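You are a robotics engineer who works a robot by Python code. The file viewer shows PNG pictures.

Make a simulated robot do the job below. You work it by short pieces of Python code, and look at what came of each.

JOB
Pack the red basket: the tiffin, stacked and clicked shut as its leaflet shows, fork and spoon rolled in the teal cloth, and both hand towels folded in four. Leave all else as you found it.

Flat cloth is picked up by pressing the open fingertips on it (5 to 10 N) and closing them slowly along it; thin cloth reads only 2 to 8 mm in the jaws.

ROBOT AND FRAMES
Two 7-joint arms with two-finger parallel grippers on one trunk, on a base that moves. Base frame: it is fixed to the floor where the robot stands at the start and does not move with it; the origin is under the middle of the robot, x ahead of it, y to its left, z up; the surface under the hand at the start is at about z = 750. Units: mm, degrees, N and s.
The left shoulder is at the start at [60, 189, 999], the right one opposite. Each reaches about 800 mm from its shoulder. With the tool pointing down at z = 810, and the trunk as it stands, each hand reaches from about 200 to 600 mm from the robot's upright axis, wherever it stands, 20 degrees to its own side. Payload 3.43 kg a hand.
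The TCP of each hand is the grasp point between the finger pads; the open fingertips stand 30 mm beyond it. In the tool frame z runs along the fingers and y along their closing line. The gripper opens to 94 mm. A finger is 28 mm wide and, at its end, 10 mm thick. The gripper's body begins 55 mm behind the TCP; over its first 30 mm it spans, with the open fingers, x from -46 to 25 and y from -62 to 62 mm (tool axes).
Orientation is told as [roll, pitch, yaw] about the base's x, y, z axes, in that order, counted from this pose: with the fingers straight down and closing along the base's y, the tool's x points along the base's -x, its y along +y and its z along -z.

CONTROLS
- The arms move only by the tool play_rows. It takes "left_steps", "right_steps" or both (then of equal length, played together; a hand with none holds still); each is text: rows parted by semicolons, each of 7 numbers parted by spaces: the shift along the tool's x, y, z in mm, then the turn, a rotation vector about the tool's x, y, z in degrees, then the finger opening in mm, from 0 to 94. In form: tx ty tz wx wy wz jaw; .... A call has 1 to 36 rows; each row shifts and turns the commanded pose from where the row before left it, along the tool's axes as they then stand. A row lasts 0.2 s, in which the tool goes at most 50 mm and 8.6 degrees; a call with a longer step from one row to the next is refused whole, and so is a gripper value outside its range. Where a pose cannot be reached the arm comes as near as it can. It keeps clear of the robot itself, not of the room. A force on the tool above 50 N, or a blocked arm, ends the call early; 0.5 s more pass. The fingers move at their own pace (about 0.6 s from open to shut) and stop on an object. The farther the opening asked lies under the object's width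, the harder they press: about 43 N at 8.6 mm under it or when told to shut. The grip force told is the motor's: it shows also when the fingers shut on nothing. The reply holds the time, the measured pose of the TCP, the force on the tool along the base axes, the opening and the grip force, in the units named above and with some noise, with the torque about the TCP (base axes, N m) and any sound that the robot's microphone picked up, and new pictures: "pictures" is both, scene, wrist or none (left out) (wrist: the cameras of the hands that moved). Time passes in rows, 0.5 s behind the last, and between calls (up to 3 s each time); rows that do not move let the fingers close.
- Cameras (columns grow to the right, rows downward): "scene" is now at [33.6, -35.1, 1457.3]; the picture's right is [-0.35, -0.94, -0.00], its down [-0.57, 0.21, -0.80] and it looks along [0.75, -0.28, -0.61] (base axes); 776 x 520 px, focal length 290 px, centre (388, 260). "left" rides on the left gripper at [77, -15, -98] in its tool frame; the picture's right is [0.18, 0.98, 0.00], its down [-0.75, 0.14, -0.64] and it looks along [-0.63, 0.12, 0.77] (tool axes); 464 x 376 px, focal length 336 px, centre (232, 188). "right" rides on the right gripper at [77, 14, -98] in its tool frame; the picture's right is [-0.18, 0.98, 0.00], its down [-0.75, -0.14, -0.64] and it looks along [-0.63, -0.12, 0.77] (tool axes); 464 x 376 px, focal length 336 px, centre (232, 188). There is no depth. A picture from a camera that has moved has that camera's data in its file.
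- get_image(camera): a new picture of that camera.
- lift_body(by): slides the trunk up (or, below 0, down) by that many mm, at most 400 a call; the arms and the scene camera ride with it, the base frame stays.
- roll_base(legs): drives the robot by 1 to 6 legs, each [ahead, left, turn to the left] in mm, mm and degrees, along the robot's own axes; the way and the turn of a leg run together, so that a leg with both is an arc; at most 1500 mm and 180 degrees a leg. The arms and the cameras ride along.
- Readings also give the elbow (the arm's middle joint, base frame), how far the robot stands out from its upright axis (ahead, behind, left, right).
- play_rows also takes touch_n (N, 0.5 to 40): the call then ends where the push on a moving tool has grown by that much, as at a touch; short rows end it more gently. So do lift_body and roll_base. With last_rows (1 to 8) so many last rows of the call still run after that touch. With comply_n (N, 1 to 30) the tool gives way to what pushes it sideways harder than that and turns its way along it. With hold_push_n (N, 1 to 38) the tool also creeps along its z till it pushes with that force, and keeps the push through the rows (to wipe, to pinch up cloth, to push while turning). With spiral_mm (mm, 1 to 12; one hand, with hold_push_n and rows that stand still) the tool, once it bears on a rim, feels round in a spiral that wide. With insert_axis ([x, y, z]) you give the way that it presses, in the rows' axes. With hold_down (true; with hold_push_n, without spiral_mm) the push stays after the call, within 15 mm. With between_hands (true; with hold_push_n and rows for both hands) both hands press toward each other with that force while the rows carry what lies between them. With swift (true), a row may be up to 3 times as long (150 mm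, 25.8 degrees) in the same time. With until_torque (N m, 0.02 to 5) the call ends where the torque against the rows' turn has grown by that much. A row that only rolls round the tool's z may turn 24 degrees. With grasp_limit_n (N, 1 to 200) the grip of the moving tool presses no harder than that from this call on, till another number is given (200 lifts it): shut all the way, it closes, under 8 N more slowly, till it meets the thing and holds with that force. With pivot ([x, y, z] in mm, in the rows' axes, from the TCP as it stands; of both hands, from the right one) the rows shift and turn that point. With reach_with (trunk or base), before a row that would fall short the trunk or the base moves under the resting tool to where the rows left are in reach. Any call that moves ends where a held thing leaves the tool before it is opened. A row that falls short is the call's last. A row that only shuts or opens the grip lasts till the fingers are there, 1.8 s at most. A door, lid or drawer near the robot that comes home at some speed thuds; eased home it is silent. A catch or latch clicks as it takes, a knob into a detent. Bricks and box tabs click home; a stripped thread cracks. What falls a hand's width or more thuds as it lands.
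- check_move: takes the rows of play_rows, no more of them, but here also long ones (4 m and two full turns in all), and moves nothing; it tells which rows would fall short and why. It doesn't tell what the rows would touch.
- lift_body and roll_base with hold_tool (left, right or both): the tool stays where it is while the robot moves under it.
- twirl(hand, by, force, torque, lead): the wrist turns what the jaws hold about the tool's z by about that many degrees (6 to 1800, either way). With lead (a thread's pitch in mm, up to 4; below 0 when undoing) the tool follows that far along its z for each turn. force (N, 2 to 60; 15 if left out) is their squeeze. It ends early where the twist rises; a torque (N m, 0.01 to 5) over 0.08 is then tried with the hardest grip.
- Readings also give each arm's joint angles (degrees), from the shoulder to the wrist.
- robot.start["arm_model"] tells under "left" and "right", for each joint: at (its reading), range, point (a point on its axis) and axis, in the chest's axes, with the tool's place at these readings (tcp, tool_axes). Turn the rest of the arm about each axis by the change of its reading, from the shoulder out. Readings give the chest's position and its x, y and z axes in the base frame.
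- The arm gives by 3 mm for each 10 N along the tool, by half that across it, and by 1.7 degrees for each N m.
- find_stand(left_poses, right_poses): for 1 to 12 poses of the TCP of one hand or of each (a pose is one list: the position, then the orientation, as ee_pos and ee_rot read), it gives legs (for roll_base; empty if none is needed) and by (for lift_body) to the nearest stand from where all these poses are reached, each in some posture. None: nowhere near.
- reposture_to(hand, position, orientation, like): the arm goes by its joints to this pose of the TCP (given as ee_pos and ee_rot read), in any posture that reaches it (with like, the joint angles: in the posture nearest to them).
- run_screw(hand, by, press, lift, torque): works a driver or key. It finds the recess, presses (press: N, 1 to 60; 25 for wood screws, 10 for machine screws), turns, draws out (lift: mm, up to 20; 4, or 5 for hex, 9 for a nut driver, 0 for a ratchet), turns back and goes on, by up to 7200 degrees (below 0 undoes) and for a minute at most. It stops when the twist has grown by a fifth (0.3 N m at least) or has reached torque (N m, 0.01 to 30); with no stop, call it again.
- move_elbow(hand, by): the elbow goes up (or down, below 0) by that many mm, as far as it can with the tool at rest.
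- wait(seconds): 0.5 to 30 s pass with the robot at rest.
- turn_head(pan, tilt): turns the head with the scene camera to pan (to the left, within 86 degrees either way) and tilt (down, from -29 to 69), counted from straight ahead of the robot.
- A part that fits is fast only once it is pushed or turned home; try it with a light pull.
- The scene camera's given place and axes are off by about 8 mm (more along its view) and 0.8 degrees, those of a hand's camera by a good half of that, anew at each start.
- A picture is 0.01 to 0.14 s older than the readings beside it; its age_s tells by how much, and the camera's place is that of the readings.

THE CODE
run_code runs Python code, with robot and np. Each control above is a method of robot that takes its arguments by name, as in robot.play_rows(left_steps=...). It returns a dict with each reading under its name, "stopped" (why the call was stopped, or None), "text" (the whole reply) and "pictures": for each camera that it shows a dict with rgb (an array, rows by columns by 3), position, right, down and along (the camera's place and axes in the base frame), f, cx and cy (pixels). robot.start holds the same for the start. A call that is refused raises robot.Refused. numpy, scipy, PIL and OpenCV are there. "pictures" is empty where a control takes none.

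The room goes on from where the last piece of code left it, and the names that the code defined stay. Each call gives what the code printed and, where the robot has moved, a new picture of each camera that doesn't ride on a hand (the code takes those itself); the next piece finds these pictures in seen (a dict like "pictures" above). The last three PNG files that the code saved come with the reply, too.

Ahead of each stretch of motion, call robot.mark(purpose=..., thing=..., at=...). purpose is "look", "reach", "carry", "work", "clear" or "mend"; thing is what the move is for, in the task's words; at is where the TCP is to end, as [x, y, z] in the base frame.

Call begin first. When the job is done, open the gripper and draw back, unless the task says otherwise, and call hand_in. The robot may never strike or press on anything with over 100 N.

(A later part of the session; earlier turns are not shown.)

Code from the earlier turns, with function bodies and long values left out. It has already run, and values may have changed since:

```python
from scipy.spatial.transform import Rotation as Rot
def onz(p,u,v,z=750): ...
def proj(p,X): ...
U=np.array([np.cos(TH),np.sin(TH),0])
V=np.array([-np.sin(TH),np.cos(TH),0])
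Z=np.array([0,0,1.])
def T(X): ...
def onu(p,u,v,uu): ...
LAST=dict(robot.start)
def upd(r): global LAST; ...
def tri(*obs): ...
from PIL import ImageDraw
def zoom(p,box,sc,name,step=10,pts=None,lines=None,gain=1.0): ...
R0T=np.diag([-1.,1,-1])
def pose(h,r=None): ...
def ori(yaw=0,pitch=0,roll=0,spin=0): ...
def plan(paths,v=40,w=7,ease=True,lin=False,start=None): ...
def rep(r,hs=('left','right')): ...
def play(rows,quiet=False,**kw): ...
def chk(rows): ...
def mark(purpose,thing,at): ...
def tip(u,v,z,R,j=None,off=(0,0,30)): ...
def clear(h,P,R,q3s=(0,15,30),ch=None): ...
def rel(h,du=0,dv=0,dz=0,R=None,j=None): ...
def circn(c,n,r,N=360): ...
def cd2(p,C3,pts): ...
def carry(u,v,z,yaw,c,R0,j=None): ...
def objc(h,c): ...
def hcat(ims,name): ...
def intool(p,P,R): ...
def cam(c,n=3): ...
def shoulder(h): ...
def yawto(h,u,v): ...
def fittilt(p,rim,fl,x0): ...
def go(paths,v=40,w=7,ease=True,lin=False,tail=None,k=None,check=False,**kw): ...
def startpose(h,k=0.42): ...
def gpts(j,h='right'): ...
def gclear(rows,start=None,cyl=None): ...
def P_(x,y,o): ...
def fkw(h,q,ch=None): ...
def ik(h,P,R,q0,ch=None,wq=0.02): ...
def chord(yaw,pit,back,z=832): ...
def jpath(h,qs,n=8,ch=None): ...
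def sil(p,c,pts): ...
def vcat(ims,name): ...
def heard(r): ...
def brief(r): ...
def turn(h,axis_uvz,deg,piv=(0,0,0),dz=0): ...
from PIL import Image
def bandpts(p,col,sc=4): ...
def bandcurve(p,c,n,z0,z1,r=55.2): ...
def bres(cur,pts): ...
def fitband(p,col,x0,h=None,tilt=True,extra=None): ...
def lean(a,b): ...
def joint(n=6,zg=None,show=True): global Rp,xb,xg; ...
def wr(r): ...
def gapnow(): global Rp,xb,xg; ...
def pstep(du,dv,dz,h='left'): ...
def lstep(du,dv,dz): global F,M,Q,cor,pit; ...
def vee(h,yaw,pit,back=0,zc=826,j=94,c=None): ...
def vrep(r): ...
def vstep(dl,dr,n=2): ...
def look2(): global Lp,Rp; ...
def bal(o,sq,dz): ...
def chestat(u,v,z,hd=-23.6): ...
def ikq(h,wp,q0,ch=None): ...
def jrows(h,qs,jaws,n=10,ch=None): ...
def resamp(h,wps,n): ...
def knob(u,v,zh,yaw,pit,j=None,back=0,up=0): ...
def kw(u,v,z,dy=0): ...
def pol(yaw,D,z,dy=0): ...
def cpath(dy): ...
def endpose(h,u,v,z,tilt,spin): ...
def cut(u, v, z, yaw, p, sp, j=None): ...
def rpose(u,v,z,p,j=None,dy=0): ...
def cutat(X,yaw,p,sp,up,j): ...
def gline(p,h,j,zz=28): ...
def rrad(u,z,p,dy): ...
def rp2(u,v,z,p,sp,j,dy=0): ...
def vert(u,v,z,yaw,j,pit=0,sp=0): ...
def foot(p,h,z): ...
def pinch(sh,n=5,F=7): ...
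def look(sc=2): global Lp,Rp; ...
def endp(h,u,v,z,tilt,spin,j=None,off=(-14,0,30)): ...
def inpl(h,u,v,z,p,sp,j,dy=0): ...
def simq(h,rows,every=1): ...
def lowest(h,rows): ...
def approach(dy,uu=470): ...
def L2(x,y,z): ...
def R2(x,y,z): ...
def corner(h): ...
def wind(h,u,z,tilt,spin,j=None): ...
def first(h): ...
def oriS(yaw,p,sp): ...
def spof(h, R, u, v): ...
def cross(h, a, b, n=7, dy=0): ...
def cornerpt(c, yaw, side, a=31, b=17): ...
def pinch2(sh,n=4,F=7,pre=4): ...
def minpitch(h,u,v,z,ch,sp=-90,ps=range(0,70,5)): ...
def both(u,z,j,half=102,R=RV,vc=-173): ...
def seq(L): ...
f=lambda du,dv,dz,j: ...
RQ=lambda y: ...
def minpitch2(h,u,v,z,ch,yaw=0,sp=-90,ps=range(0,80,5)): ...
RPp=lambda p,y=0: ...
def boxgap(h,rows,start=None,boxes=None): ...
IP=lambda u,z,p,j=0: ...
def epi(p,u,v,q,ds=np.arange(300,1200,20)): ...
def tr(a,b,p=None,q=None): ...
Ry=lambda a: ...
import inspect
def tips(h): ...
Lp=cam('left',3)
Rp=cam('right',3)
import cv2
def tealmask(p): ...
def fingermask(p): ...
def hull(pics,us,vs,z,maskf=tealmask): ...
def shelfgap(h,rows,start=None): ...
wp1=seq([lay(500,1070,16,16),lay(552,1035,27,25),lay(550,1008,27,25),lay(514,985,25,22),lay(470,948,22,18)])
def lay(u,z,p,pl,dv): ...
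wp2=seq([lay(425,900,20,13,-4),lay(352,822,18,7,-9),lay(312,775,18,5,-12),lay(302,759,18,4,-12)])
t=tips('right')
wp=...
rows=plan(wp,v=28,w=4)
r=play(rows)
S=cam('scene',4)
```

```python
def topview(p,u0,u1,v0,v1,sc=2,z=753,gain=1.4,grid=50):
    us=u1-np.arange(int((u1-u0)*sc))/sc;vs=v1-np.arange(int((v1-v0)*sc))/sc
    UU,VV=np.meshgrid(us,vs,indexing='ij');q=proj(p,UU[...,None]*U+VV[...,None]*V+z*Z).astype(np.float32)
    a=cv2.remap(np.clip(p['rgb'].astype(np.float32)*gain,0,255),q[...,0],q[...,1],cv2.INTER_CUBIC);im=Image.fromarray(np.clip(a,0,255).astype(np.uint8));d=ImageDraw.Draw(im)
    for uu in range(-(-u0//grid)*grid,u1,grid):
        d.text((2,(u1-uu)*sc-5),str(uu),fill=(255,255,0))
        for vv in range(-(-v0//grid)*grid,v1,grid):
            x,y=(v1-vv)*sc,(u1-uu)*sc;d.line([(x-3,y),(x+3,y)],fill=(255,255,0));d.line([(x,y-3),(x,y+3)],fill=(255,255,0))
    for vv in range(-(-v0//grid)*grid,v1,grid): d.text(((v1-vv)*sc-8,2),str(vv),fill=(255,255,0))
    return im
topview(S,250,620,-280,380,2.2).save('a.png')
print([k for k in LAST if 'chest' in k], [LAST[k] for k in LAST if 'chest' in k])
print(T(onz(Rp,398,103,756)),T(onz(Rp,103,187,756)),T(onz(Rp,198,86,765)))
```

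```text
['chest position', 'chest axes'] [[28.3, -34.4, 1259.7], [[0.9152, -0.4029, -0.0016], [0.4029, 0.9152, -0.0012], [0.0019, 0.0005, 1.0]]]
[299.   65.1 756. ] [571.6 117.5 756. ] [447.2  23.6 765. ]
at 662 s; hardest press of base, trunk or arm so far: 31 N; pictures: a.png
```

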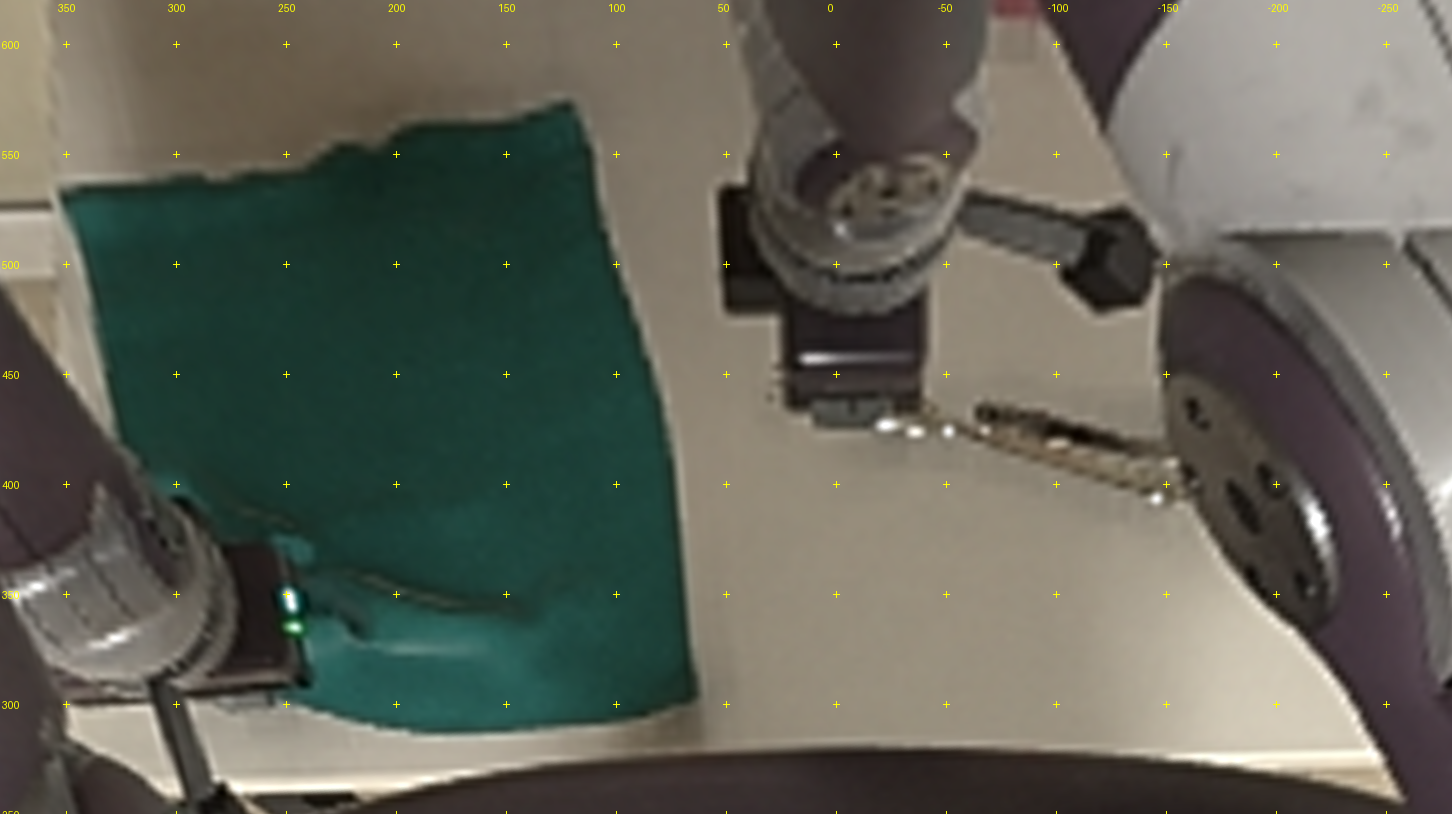

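```python
for k,v in LAST.items():
    if k not in('text',) and not k.startswith(('left_','right_')): print(k,v)
x,y,h=LAST['robot x, y, heading'];print(T([x,y,0]))
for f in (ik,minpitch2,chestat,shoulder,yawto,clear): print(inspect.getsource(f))
hcat([zoom(Lp,(200,0,464,120),3.5,None,step=20,gain=1.5),zoom(S,(230,390,330,450),8,None,step=10,gain=1.8)],'a.png')
```

```text
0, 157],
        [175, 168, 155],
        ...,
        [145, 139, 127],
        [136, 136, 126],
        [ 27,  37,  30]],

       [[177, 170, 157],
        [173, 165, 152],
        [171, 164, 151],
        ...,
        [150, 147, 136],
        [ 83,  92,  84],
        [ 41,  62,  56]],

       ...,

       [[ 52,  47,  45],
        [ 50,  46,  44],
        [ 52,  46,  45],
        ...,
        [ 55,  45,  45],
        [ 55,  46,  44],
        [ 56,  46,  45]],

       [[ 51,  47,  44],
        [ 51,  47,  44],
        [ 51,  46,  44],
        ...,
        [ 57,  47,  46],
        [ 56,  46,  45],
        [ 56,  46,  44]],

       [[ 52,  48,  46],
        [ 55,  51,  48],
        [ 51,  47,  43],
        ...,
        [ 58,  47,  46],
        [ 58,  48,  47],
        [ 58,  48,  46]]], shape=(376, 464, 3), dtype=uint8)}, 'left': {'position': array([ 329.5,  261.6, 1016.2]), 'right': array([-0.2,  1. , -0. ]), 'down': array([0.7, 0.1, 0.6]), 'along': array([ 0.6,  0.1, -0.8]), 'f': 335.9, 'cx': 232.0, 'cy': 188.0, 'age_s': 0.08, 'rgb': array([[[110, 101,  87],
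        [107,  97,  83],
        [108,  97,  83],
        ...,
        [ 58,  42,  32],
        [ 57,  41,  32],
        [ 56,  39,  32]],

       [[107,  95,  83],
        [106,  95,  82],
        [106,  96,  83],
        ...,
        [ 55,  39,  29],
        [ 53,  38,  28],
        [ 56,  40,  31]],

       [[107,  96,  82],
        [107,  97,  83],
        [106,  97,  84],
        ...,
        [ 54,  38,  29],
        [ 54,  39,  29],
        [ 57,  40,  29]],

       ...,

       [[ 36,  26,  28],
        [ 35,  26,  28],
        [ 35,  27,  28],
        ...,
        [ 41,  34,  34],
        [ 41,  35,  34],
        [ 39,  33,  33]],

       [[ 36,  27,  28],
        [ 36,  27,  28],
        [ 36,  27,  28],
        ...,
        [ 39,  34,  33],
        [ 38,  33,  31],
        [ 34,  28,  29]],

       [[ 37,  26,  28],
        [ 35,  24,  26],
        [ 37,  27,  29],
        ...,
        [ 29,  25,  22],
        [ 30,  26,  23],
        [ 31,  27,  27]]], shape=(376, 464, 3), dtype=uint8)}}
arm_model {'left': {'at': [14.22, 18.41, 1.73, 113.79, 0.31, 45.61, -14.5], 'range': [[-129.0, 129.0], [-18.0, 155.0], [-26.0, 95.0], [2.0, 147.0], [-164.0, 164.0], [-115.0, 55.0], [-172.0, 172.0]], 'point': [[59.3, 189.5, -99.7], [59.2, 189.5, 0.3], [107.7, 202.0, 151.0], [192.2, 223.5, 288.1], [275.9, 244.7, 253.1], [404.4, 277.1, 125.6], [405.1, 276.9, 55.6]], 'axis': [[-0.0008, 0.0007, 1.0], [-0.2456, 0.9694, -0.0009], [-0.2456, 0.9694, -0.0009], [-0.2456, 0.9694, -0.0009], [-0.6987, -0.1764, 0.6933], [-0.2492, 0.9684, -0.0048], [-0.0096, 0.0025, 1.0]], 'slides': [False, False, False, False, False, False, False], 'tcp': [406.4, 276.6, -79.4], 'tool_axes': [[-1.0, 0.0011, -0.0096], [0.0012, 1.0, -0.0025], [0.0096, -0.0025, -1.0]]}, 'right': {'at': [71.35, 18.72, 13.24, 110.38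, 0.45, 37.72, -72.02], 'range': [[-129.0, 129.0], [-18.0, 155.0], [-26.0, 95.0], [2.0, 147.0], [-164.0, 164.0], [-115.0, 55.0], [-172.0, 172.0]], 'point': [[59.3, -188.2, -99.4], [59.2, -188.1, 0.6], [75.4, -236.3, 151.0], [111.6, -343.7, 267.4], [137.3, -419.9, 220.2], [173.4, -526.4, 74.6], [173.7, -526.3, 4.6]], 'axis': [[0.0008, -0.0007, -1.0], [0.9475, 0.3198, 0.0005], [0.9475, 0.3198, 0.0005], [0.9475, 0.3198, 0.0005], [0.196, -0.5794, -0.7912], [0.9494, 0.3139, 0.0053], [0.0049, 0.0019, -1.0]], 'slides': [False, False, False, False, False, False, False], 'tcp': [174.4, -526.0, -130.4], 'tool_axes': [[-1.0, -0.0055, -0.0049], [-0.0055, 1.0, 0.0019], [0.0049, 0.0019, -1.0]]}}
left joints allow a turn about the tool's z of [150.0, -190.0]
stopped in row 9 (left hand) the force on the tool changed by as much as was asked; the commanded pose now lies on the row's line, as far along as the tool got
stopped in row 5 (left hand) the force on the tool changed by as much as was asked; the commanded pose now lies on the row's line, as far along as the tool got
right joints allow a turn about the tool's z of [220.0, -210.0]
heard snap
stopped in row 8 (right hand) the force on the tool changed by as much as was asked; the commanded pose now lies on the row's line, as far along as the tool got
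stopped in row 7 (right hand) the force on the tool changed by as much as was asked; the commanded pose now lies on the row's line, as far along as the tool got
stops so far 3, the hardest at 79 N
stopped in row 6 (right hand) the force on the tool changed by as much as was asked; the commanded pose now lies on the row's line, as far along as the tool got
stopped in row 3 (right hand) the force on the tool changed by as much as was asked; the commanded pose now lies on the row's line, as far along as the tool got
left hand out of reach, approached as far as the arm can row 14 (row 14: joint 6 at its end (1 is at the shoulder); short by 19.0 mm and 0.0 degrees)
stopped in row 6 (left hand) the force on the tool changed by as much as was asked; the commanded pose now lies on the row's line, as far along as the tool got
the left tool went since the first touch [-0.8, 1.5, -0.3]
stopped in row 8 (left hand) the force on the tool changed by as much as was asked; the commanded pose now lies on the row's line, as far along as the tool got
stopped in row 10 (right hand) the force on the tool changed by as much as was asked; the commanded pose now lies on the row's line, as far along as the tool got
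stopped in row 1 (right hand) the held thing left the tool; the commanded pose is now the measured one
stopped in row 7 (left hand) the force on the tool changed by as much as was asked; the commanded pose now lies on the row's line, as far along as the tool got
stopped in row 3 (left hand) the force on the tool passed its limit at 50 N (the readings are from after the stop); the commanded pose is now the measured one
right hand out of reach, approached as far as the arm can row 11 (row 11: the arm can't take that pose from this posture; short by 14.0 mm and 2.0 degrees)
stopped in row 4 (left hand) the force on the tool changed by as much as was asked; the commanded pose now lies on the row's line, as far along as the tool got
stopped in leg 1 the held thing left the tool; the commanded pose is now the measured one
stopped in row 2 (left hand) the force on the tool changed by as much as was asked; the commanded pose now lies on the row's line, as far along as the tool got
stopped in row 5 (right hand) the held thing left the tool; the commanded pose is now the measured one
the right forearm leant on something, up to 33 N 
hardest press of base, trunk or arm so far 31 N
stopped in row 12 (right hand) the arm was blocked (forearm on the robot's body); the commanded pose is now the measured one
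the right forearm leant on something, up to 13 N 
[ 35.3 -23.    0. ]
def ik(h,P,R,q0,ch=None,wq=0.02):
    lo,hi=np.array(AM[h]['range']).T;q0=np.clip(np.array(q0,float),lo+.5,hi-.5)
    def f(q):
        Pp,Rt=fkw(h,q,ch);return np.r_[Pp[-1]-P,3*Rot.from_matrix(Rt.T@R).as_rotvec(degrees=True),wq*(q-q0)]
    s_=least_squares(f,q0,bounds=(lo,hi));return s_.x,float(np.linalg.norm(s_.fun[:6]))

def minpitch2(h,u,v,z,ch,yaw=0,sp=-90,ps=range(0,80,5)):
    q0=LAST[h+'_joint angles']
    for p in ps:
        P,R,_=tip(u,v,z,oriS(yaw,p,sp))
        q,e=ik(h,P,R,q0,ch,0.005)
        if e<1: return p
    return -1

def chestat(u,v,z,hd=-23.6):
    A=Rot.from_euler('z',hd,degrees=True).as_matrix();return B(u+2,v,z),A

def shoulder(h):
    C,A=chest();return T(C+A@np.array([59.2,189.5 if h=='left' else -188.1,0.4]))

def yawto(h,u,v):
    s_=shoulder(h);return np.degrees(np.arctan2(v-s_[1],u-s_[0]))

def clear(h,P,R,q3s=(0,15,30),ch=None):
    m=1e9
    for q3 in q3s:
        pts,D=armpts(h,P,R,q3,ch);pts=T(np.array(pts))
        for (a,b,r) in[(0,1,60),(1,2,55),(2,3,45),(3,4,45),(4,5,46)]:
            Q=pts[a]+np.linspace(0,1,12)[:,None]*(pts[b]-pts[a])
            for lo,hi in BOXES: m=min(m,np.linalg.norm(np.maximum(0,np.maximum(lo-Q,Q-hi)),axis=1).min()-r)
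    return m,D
at 662 s; hardest press of base, trunk or arm so far: 31 N; pictures: a.png
```

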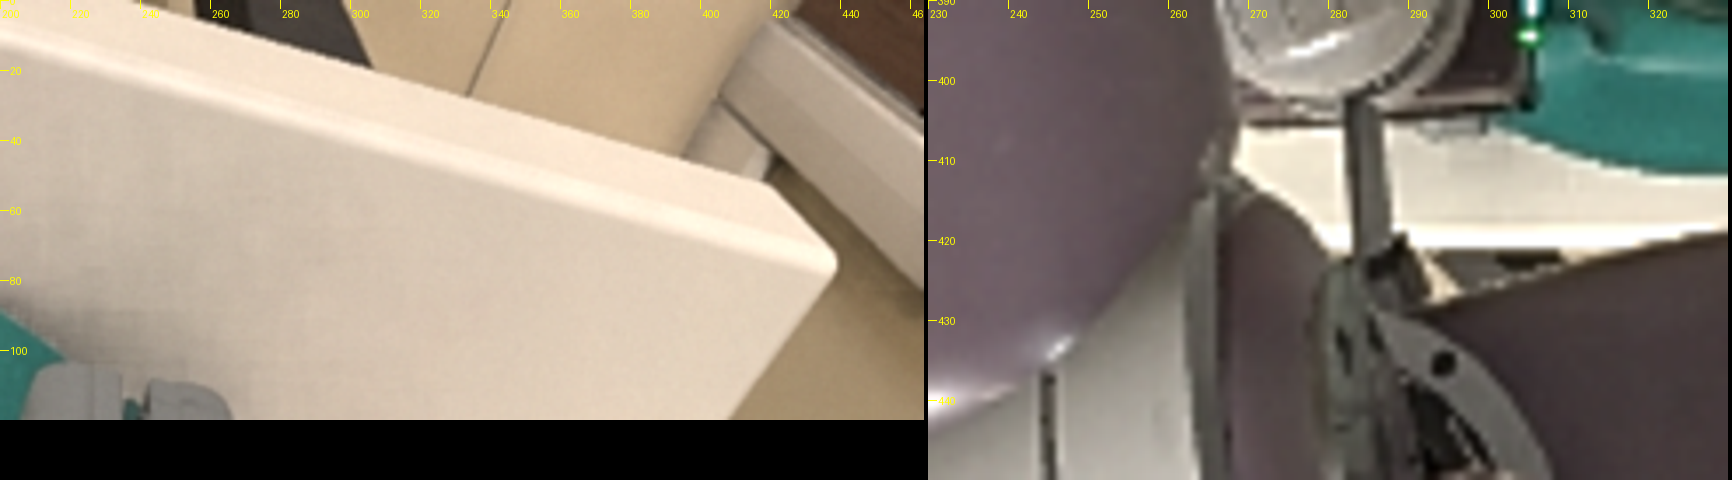

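```python
for k,v in LAST.items():
    if 'stand' in k or 'out' in k.split() : print(k,str(v)[:200])
print(r['text'][-900:])
for px in [(293,421),(298,426),(300,421),(310,421),(302,423)]:
    print(px,[np.round(T(onu(S,*px,uu))).tolist() for uu in (300,320,340)])
for px in [(256,2),(257,5),(298,2),(306,19)]:
    print(px,[np.round(T(onu(Lp,*px,uu))).tolist() for uu in (300,320,340)])
```

```text
stands out [410.0, 250.0, 380.0, 280.0]
left hand out of reach, approached as far as the arm can row 14 (row 14: joint 6 at its end (1 is at the shoulder); short by 19.0 mm and 0.0 degrees)
right hand out of reach, approached as far as the arm can row 11 (row 11: the arm can't take that pose from this posture; short by 14.0 mm and 2.0 degrees)
t_gripper_force: 42.8
left_joint angles: [24.2, 69.5, 25.4, 112.4, -0.4, -32.2, -18.5]
left_elbow: [460.9, 115.9, 1267.9]
right_ee_pos: [365.3, -169.0, 908.6]
right_ee_rot: [-3.5, -1.3, 66.5]
right_ft_force: [-0.3, 0.3, 0.0]
right_ft_torque: [-0.05, -0.04, -0.01]
right_finger_gap: 30.4
right_gripper_force: 0.0
right_joint angles: [-34.1, 66.4, -9.5, 119.1, -69.9, 0.9, 13.8]
right_elbow: [296.9, -177.9, 1382.0]
right joints allow a turn about the tool's z of: [220.0, -210.0]
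the right forearm leant on something, up to 13 N
trunk travel left (down, up): [-832.0, 158.0]
robot x, y, heading: [23.1, -35.2, -24.0]
stands out: [410.0, 250.0, 380.0, 280.0]
chest position: [28.3, -34.4, 1259.7]
chest axes: [[0.9152, -0.4029, -0.0016], [0.4029, 0.9152, -0.0012], [0.0019, 0.0005, 1.0]]
head pan, tilt: [-0.1, 48.0]
hardest press of base, trunk or arm so far: 31 N
stops so far: 3, the hardest at 79 N
(293, 421) [[300.0, 322.0, 558.0], [320.0, 350.0, 463.0], [340.0, 377.0, 369.0]]
(298, 426) [[300.0, 322.0, 480.0], [320.0, 349.0, 380.0], [340.0, 377.0, 280.0]]
(300, 421) [[300.0, 297.0, 560.0], [320.0, 322.0, 466.0], [340.0, 347.0, 372.0]]
(310, 421) [[300.0, 260.0, 564.0], [320.0, 282.0, 470.0], [340.0, 305.0, 377.0]]
(302, 423) [[300.0, 296.0, 530.0], [320.0, 321.0, 434.0], [340.0, 347.0, 338.0]]
(256, 2) [[300.0, 278.0, 610.0], [320.0, 289.0, 532.0], [340.0, 300.0, 454.0]]
(257, 5) [[300.0, 278.0, 617.0], [320.0, 290.0, 541.0], [340.0, 301.0, 465.0]]
(298, 2) [[300.0, 319.0, 570.0], [320.0, 342.0, 482.0], [340.0, 364.0, 393.0]]
(306, 19) [[300.0, 320.0, 613.0], [320.0, 342.0, 536.0], [340.0, 365.0, 459.0]]
at 662 s; hardest press of base, trunk or arm so far: 31 N; pictures: none, as the robot has not moved
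```

```python
t=tips('left');print(t)
mark('work','teal cloth, smooth the pleat',(270,296,805))
wp={'left':[inpl('left',298,276,805,5,yawto('left',298,276)-8,0),inpl('left',276,294,795,5,yawto('left',276,294)-10,0),inpl('left',268,298,772,5,yawto('left',268,298)-10,0)]}
r=go(wp,v=14,w=5,check=True)
S=cam('scene',4);Lp=cam('left',3)
hcat([topview(S,230,620,20,380,2.2),zoom(Lp,(0,0,464,376),2,None,step=40,gain=1.4)],'a.png')
```

```text
[311.3 261.2 776. ]
left clear min 173 at row 0 of 8, end 206; wrist dist max 320
left uvz [266.  296.7 802.3] rot [ 2.3 -4.7  9.9] F [ 0.5 -0.1  0.3] Tq [-0.02, 0.08, 0.04] gap 1.7 grip 43.1 q [38.1, 70.0, 28.2, 112.8, -0.3, -36.4, -27.7] elb [ 336.2  352.  1256.9]
  >> left joints allow a turn about the tool's z of: [140.0, -200.0]
  >> hardest press of base, trunk or arm so far: 31 N
  >> stops so far: 3, the hardest at 79 N
at 664 s; hardest press of base, trunk or arm so far: 31 N; pictures: scene, a.png
```

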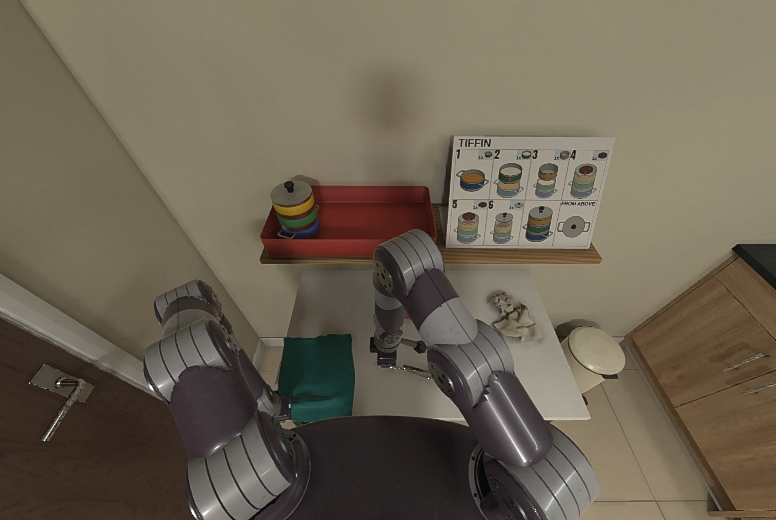

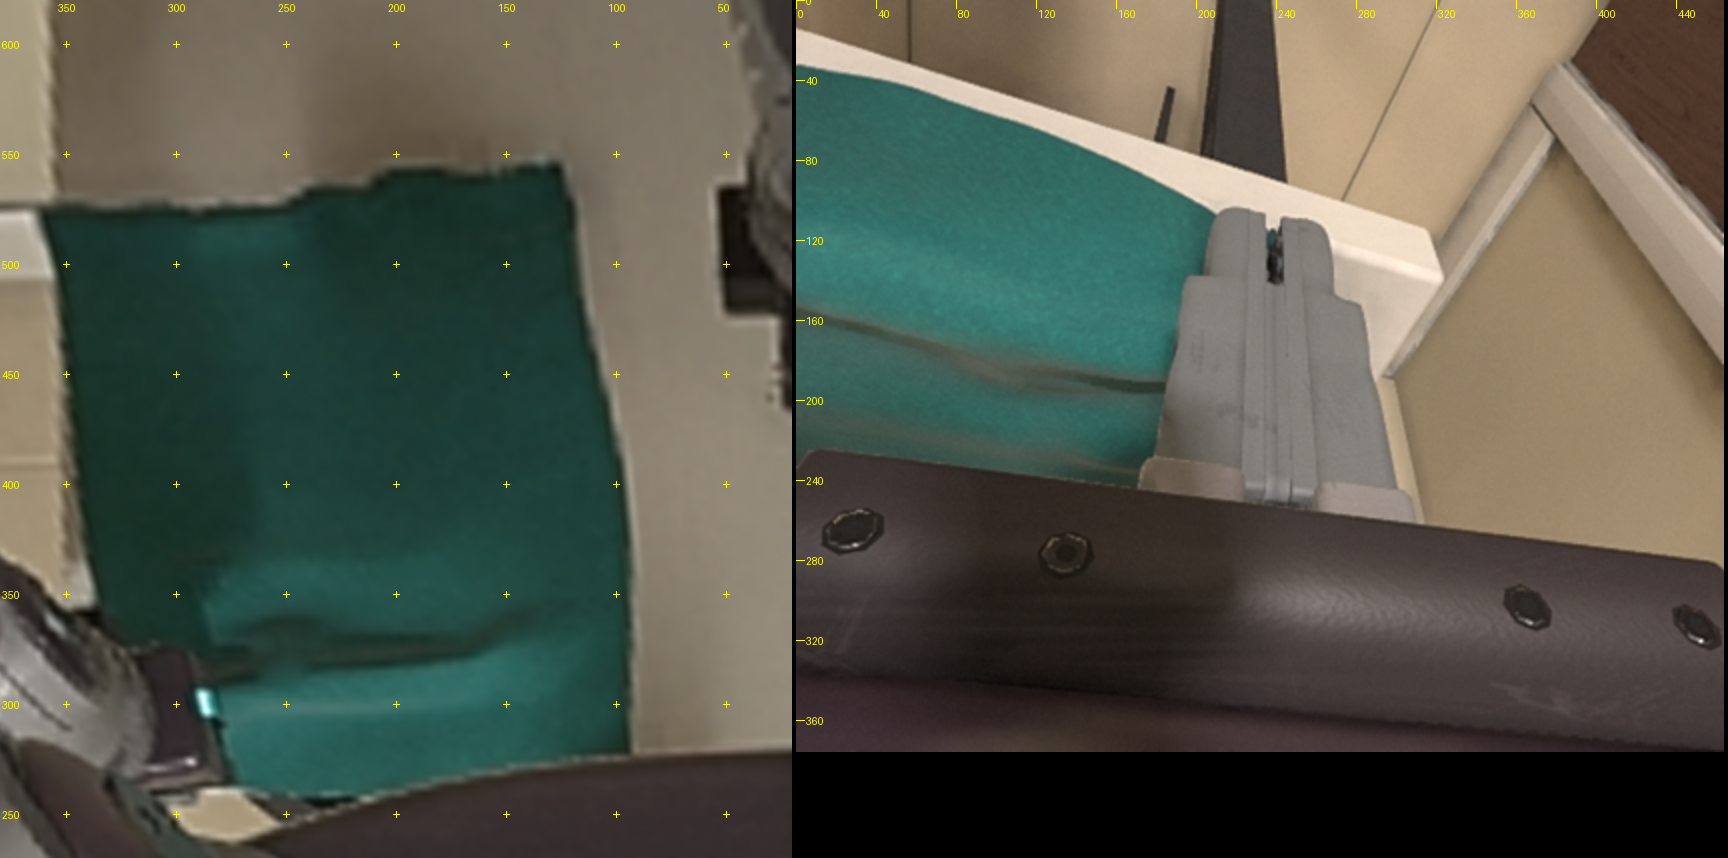

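```python
print('table corner by left cam',T(onz(Lp,322,141,755)))
def qat(h,u,v,z,R,cz,q0=None):
    P,R,_=tip(u,v,z,R);ch=chestat(35,-23,cz)
    if q0 is None:
        y=np.degrees(np.arctan2(v-(166 if h=='left' else -212),u-95));q0=[y if h=='left' else -y,55,10,110,0,10,0]
    q,e=ik(h,P,R,q0,ch,0.01);return np.round(q).astype(int).tolist(),round(e,1)
for cz in (1260,1180,1100):
    print(cz)
    for h,u,v,R in [('right',430,-50,ori(74,0)),('right',400,-185,ori(74,0)),('right',450,215,ori(96,0)),('right',535,140,ori(6,10)),('right',540,40,ori(6,5)),('right',285,10,ori(6,0)),('right',590,40,ori(6,15)),('left',520,230,ori(6,0)),('left',285,210,ori(6,0))]:
        print('  ',h,u,v,qat(h,u,v,755,R,cz))
```

```text
table corner by left cam [267.7 347.9 755. ]
1260
   right 430 -50 ([-26, 80, 9, 87, 1, 4, -49], 0.0)
   right 400 -185 ([-5, 76, 16, 98, 0, -9, -69], 0.0)
   right 450 215 ([-50, 117, -12, 20, 0, 52, -46], 15.5)
   right 535 140 ([-41, 117, -12, 20, -8, 47, 40], 0.8)
   right 540 40 ([-30, 98, -5, 54, -4, 29, 28], 0.0)
   right 285 10 ([-50, 75, 17, 100, 0, -12, 44], 0.0)
   right 590 40 ([-29, 101, -5, 48, -15, 23, 37], 0.0)
   left 520 230 ([9, 86, 2, 75, 0, 17, -2], 0.0)
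   left 285 210 ([13, 73, 28, 109, 0, -30, -7], 0.0)
1180
   right 430 -50 ([-26, 65, 9, 99, 1, 6, -49], 0.0)
   right 400 -185 ([-5, 60, 16, 110, 0, -6, -69], 0.0)
   right 450 215 ([-50, 99, -10, 38, 0, 53, -46], 0.0)
   right 535 140 ([-41, 90, -6, 54, -10, 35, 43], 0.0)
   right 540 40 ([-30, 81, -2, 69, -4, 27, 28], 0.0)
   right 285 10 ([-50, 60, 17, 112, 0, -9, 44], 0.0)
   right 590 40 ([-29, 83, -2, 65, -17, 20, 39], 0.0)
   left 520 230 ([9, 72, 4, 87, 0, 18, -2], 0.0)
   left 285 210 ([13, 57, 29, 123, 0, -29, -7], 0.0)
1100
   right 430 -50 ([-26, 52, 7, 108, 0, 12, -48], 0.0)
   right 400 -185 ([-5, 47, 11, 121, -35, 0, -35], 0.0)
   right 450 215 ([-50, 83, -9, 54, 0, 52, -46], 0.0)
   right 535 140 ([-41, 76, -6, 65, -10, 36, 42], 0.0)
   right 540 40 ([-30, 69, -2, 79, -4, 31, 28], 0.0)
   right 285 10 ([-50, 37, 28, 114, 22, 0, 21], 0.0)
   right 590 40 ([-29, 70, -2, 75, -15, 23, 37], 0.0)
   left 520 230 ([9, 59, 3, 96, 0, 23, -2], 0.0)
   left 285 210 ([13, 41, 25, 136, 0, -22, -7], 0.0)
at 664 s; hardest press of base, trunk or arm so far: 31 N; pictures: none, as the robot has not moved
```

```python
def rot3(R):
    return list(Rot.from_matrix(R@R0T.T).as_euler('xyz',degrees=True))
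print(rot3(pose('right')[1]),LAST['right_ee_rot'])
P,R,_=tip(402,-186,815,ori(76,0))
mark('reach','spoon',(402,-186,785))
r=upd(robot.reposture_to(hand='right',position=[float(x) for x in P],orientation=[float(x) for x in rot3(R)],like=[-5,68,8,110,0,-6,-67]));rep(r,['right'])
t=tips('left');Rl=pose('left')[1]
mark('clear','teal cloth',(272,296,840))
r=go({'left':[tip(272,297,763,Rl,0),tip(272,297,762,Rl,22),tip(272,297,790,Rl,26)]},v=10,w=5,quiet=True)
mark('reach','fork',(430,-47,785))
r=go({'left':[tip(300,265,835,ori(-10,0),28),tip(390,90,850,ori(-75,0),28),tip(430,-40,815,ori(-106,0),28)]},v=40,w=8,check=True)
S=cam('scene',4);look()
topview(S,230,620,-280,380,2).save('b.png')
```

```text
[np.float64(-3.500000000000005), np.float64(-1.2999999999999954), np.float64(66.49999999999999)] [-3.5, -1.3, 66.5]
right uvz [ 401.2 -185.5  845.8] rot [ 0.3  0.2 76.1] F [-0.   0.3  0.2] Tq [-0.05, -0.01, -0.01] gap 30.4 grip 0.0 q [-4.8, 66.3, 10.7, 111.0, 0.3, -7.8, -71.8] elb [ 404.2 -185.6 1324. ]
  >> hardest press of base, trunk or arm so far: 31 N
  >> stops so far: 3, the hardest at 79 N
left clear min 125 at row 15 of 16, end 125; wrist dist max 443
left uvz [429.3 -41.4 843.8] rot [   0.     0.1 -106.1] F [0.5 0.1 0.1] Tq [-0.03, 0.06, 0.01] gap 29.0 grip 0.0 q [-32.2, 69.0, 10.3, 91.2, -0.6, 9.3, -73.2] elb [ 361.     0.3 1311.1]
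  >> left joints allow a turn about the tool's z of: [100.0, -240.0]
  >> hardest press of base, trunk or arm so far: 31 N
  >> stops so far: 3, the hardest at 79 N
at 672 s; hardest press of base, trunk or arm so far: 31 N; pictures: scene, a.png, b.png
```

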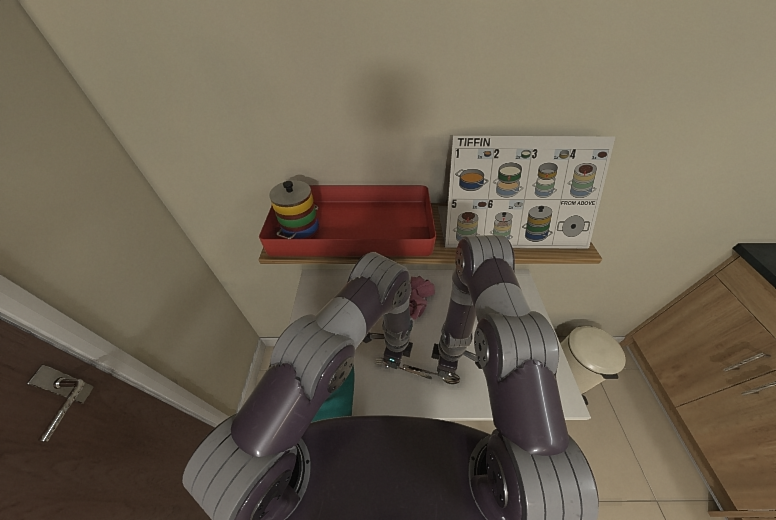

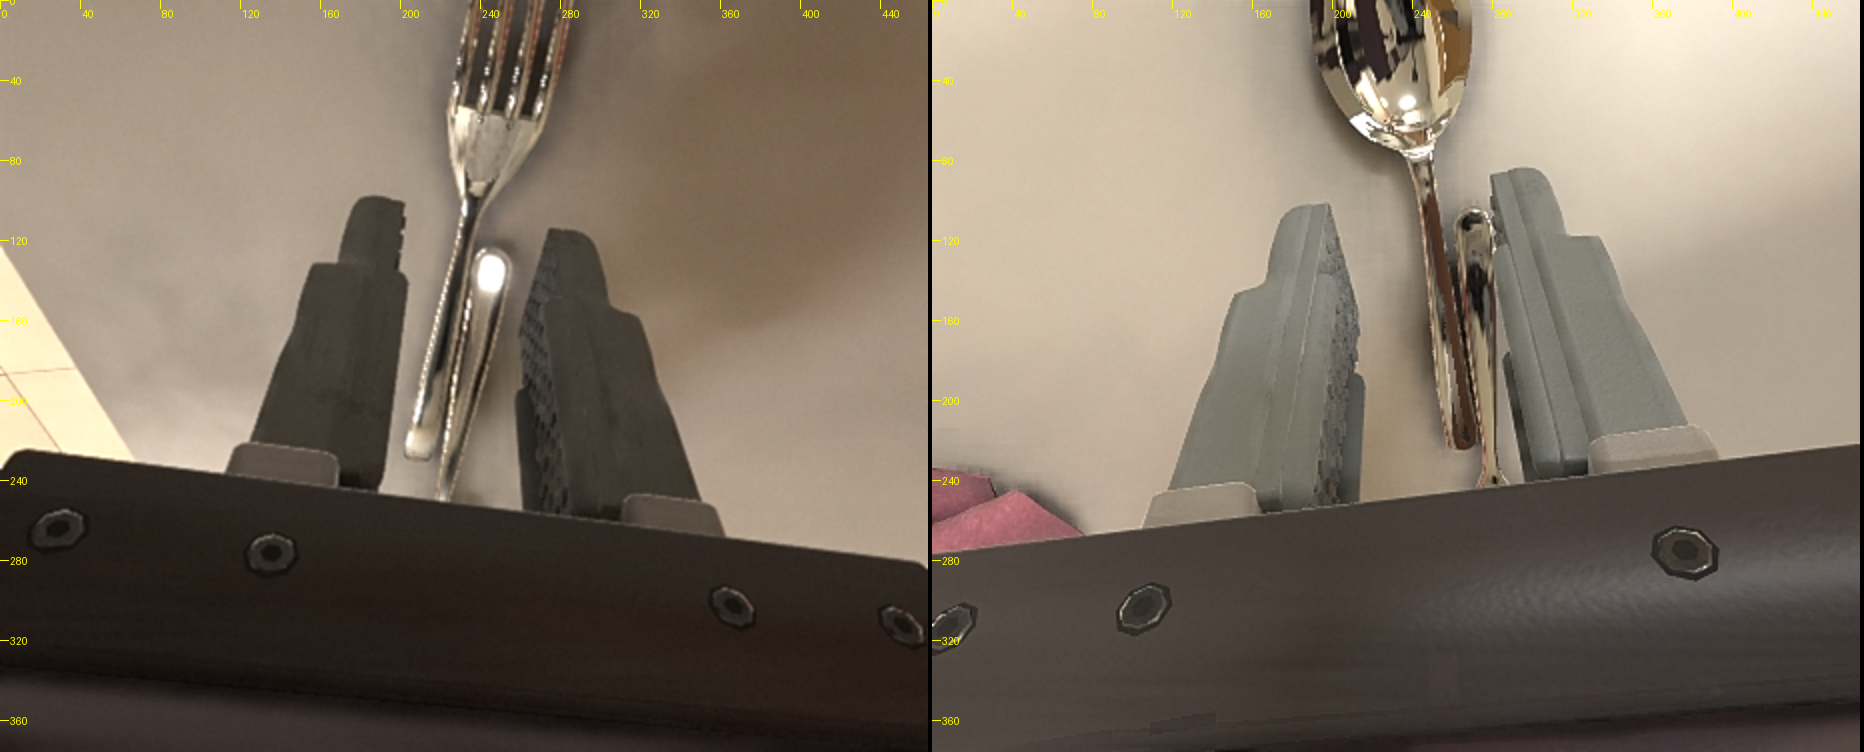

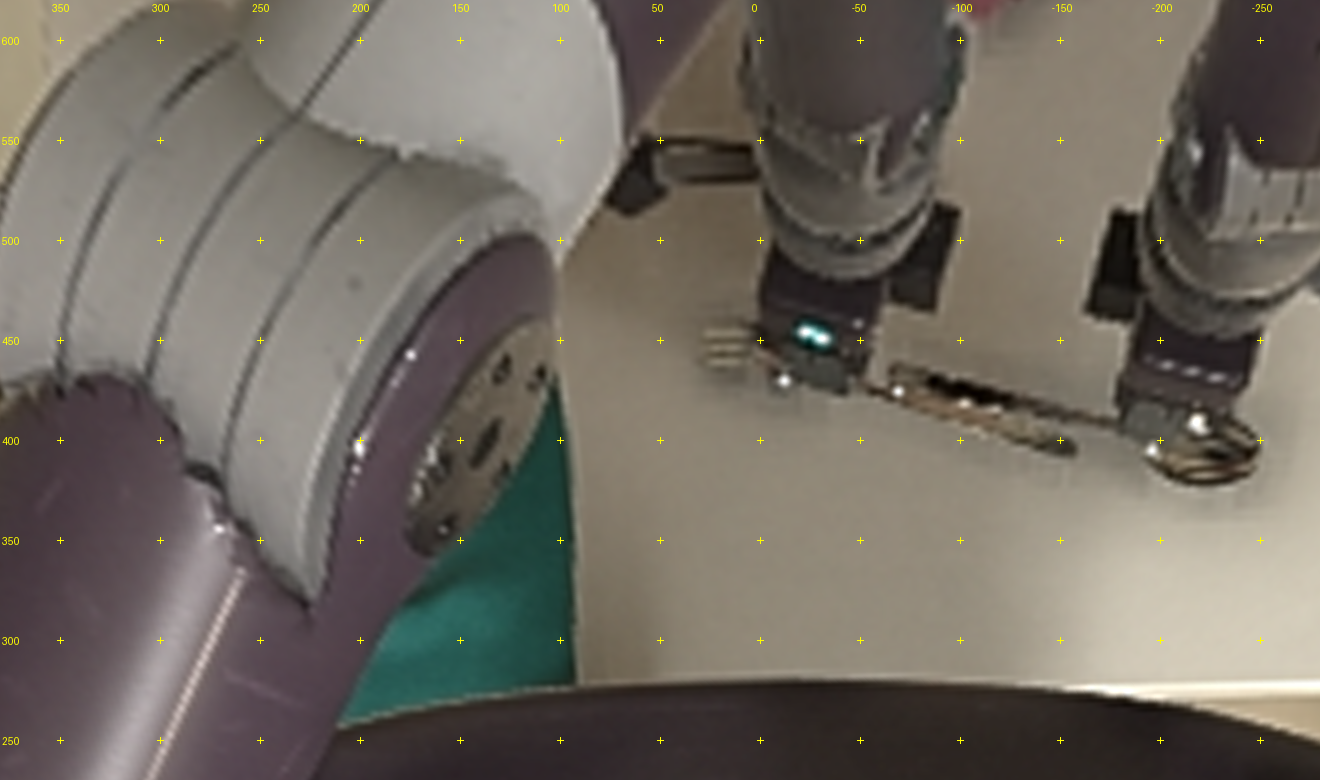

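```python
def t2(a,b):
    X,e=tri((Lp,*a),(Rp,*b));print(a,b,T(X),e);return T(X)
print('spoon end');t2((246,124),(266,224))
print('fork end');t2((208,229),(271,103))
print('fork neck/head');t2((238,99),(280,236))
print('spoon neck');t2((222,247),(246,90))
for nm,p,px,z in [('fork shoulder L',Lp,(239,93),760),('fork neck L',Lp,(235,110),762),('fork handle L',Lp,(221,160),766),('spoon end L',Lp,(246,124),758),('fork end L',Lp,(208,229),758),('head sides',Lp,(224,55),760),('head sides',Lp,(273,58),760),
   ('bowl root R',Rp,(244,77),756),('spoon handle R',Rp,(250,120),756),('fork end R',Rp,(271,103),755),('bowl side',Rp,(189,15),754),('bowl side',Rp,(270,10),754),('spoon end R',Rp,(266,224),754)]:
    print(nm,T(onz(p,*px,z)))
hcat([zoom(Lp,(180,0,300,250),4,None,step=10,gain=1.3),zoom(Rp,(180,0,300,250),4,None,step=10,gain=1.3)],'a.png')
```

```text
spoon end
(246, 124) (266, 224) [432.3 -68.2 757. ] [1.3, 1.3]
fork end
(208, 229) (271, 103) [ 394.7 -161.5  755.5] [1.9, 1.9]
fork neck/head
(238, 99) (280, 236) [427.8 -51.  757.2] [2.2, 2.2]
spoon neck
(222, 247) (246, 90) [ 404.3 -177.4  761.5] [2.0, 2.0]
fork shoulder L [430.9 -46.6 760. ]
fork neck L [427.8 -56.  762. ]
fork handle L [416.  -87.9 766. ]
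spoon end L [433.5 -68.  758. ]
fork end L [ 397.1 -159.2  758. ]
head sides [424.6 -24.7 760. ]
head sides [450.5 -28.6 760. ]
bowl root R [ 401.1 -182.2  756. ]
spoon handle R [ 408.2 -156.2  756. ]
fork end R [ 392.9 -160.9  755. ]
bowl side [ 414.1 -222.   754. ]
bowl side [ 376.4 -207.5  754. ]
spoon end R [431.9 -65.1 754. ]
at 672 s; hardest press of base, trunk or arm so far: 31 N; pictures: a.png
```

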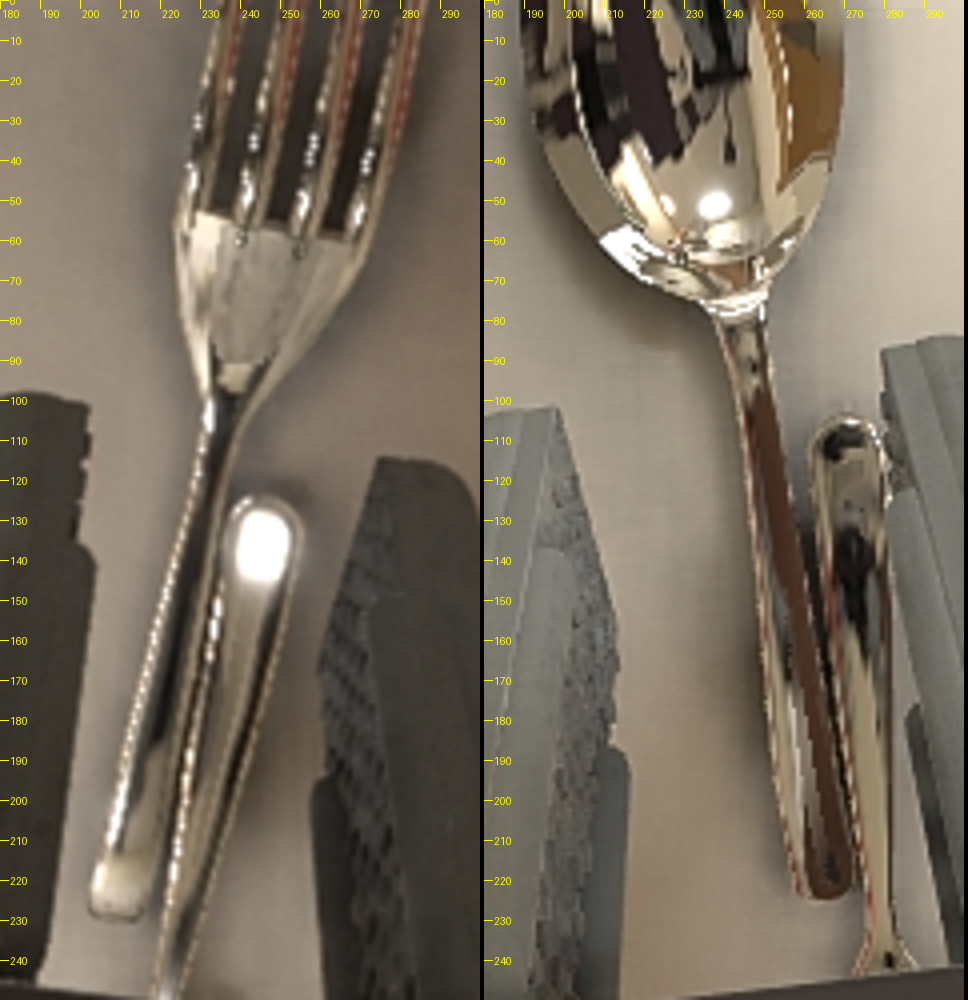

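```python
RF=ori(-106.7,0)
r=go({'left':[tip(429.6,-51.5,785,RF,29),tip(429.6,-51.5,759,RF,29)]},v=18,quiet=True)
mark('work','fork, draw clear of the spoon',(432,-43,785))
rows=[[0,0,0,0,0,0,29]]*3+[[0,0,0,0,0,0,14]]*2+[[9,0,0,0,0,0,14],[15,0,0,0,0,0,14],[14,0,0,0,0,0,14],[0,0,0,0,0,0,20],[-14,0,0,0,0,0,20],[-15,0,0,0,0,0,20],[0,0,0,0,0,0,20]]
r=play({'left':rows},hold_push_n=2.0)
look()
```

```text
left uvz [429.5 -49.9 784.6] rot [  -0.3    0.2 -106.7] F [ 0.4 -0.2  0. ] Tq [0.01, 0.07, 0.01] gap 13.9 grip 0.1 q [-33.2, 80.2, 9.7, 80.4, -0.6, 10.0, -72.7] elb [ 362.    -6.7 1251.9]
  >> left joints allow a turn about the tool's z of: [100.0, -250.0]
  >> hardest press of base, trunk or arm so far: 31 N
  >> stops so far: 3, the hardest at 79 N
  >> stopped in row 4 (left hand): the held thing left the tool; the commanded pose is now the measured one
STOPPED stopped in row 4 (left hand): the held thing left the tool; the commanded pose is now the measured one
at 678 s; hardest press of base, trunk or arm so far: 31 N; pictures: scene, a.png
```

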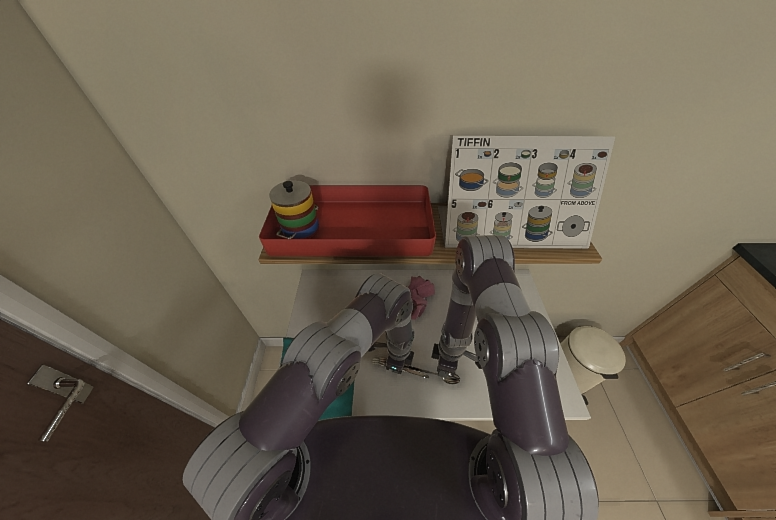

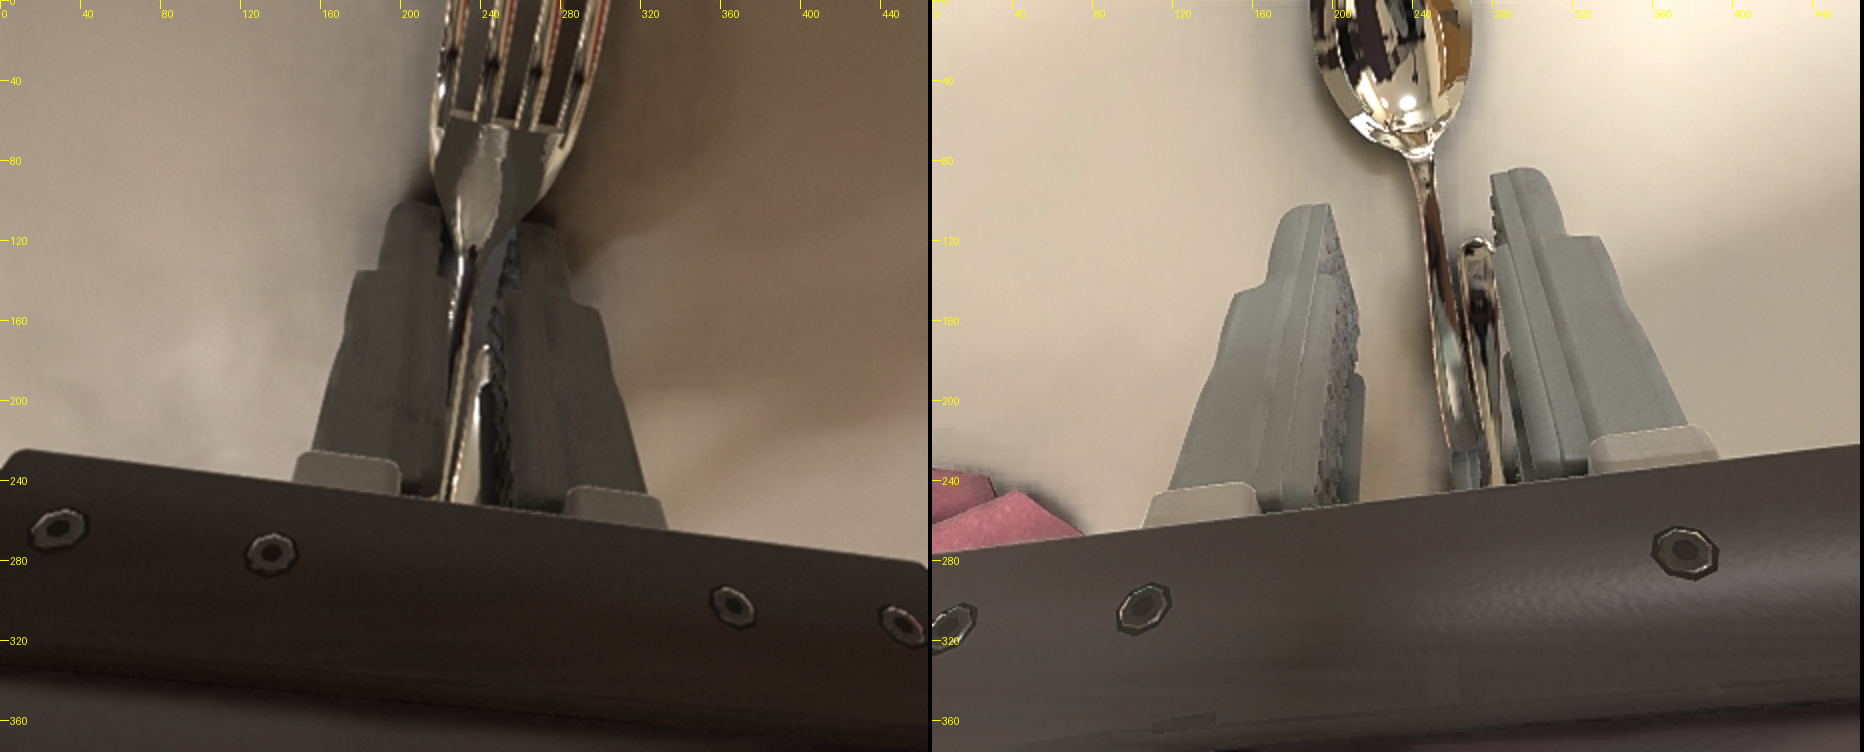

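```python
print(T(onz(Rp,272,118,755)))
rows=[[8,0,0,0,0,0,14],[14,0,0,0,0,0,14],[9,0,0,0,0,0,14],[0,0,0,0,0,0,14],[-11,0,0,0,0,0,14],[-11,0,0,0,0,0,14]]
r=play({'left':rows},hold_push_n=2.0)
look()
```

```text
[ 395.9 -151.6  755. ]
left uvz [432.1 -40.6 784.4] rot [  -0.2    0.3 -106.6] F [0.8 2.1 3.4] Tq [-0.01, 0.02, 0.05] gap 13.9 grip 0.1 q [-31.9, 79.7, 10.4, 80.7, -1.6, 9.4, -72.9] elb [ 365.4    0.3 1252. ]
  >> left joints allow a turn about the tool's z of: [100.0, -240.0]
  >> hardest press of base, trunk or arm so far: 31 N
  >> stops so far: 3, the hardest at 79 N
at 679 s; hardest press of base, trunk or arm so far: 31 N; pictures: scene, a.png
```

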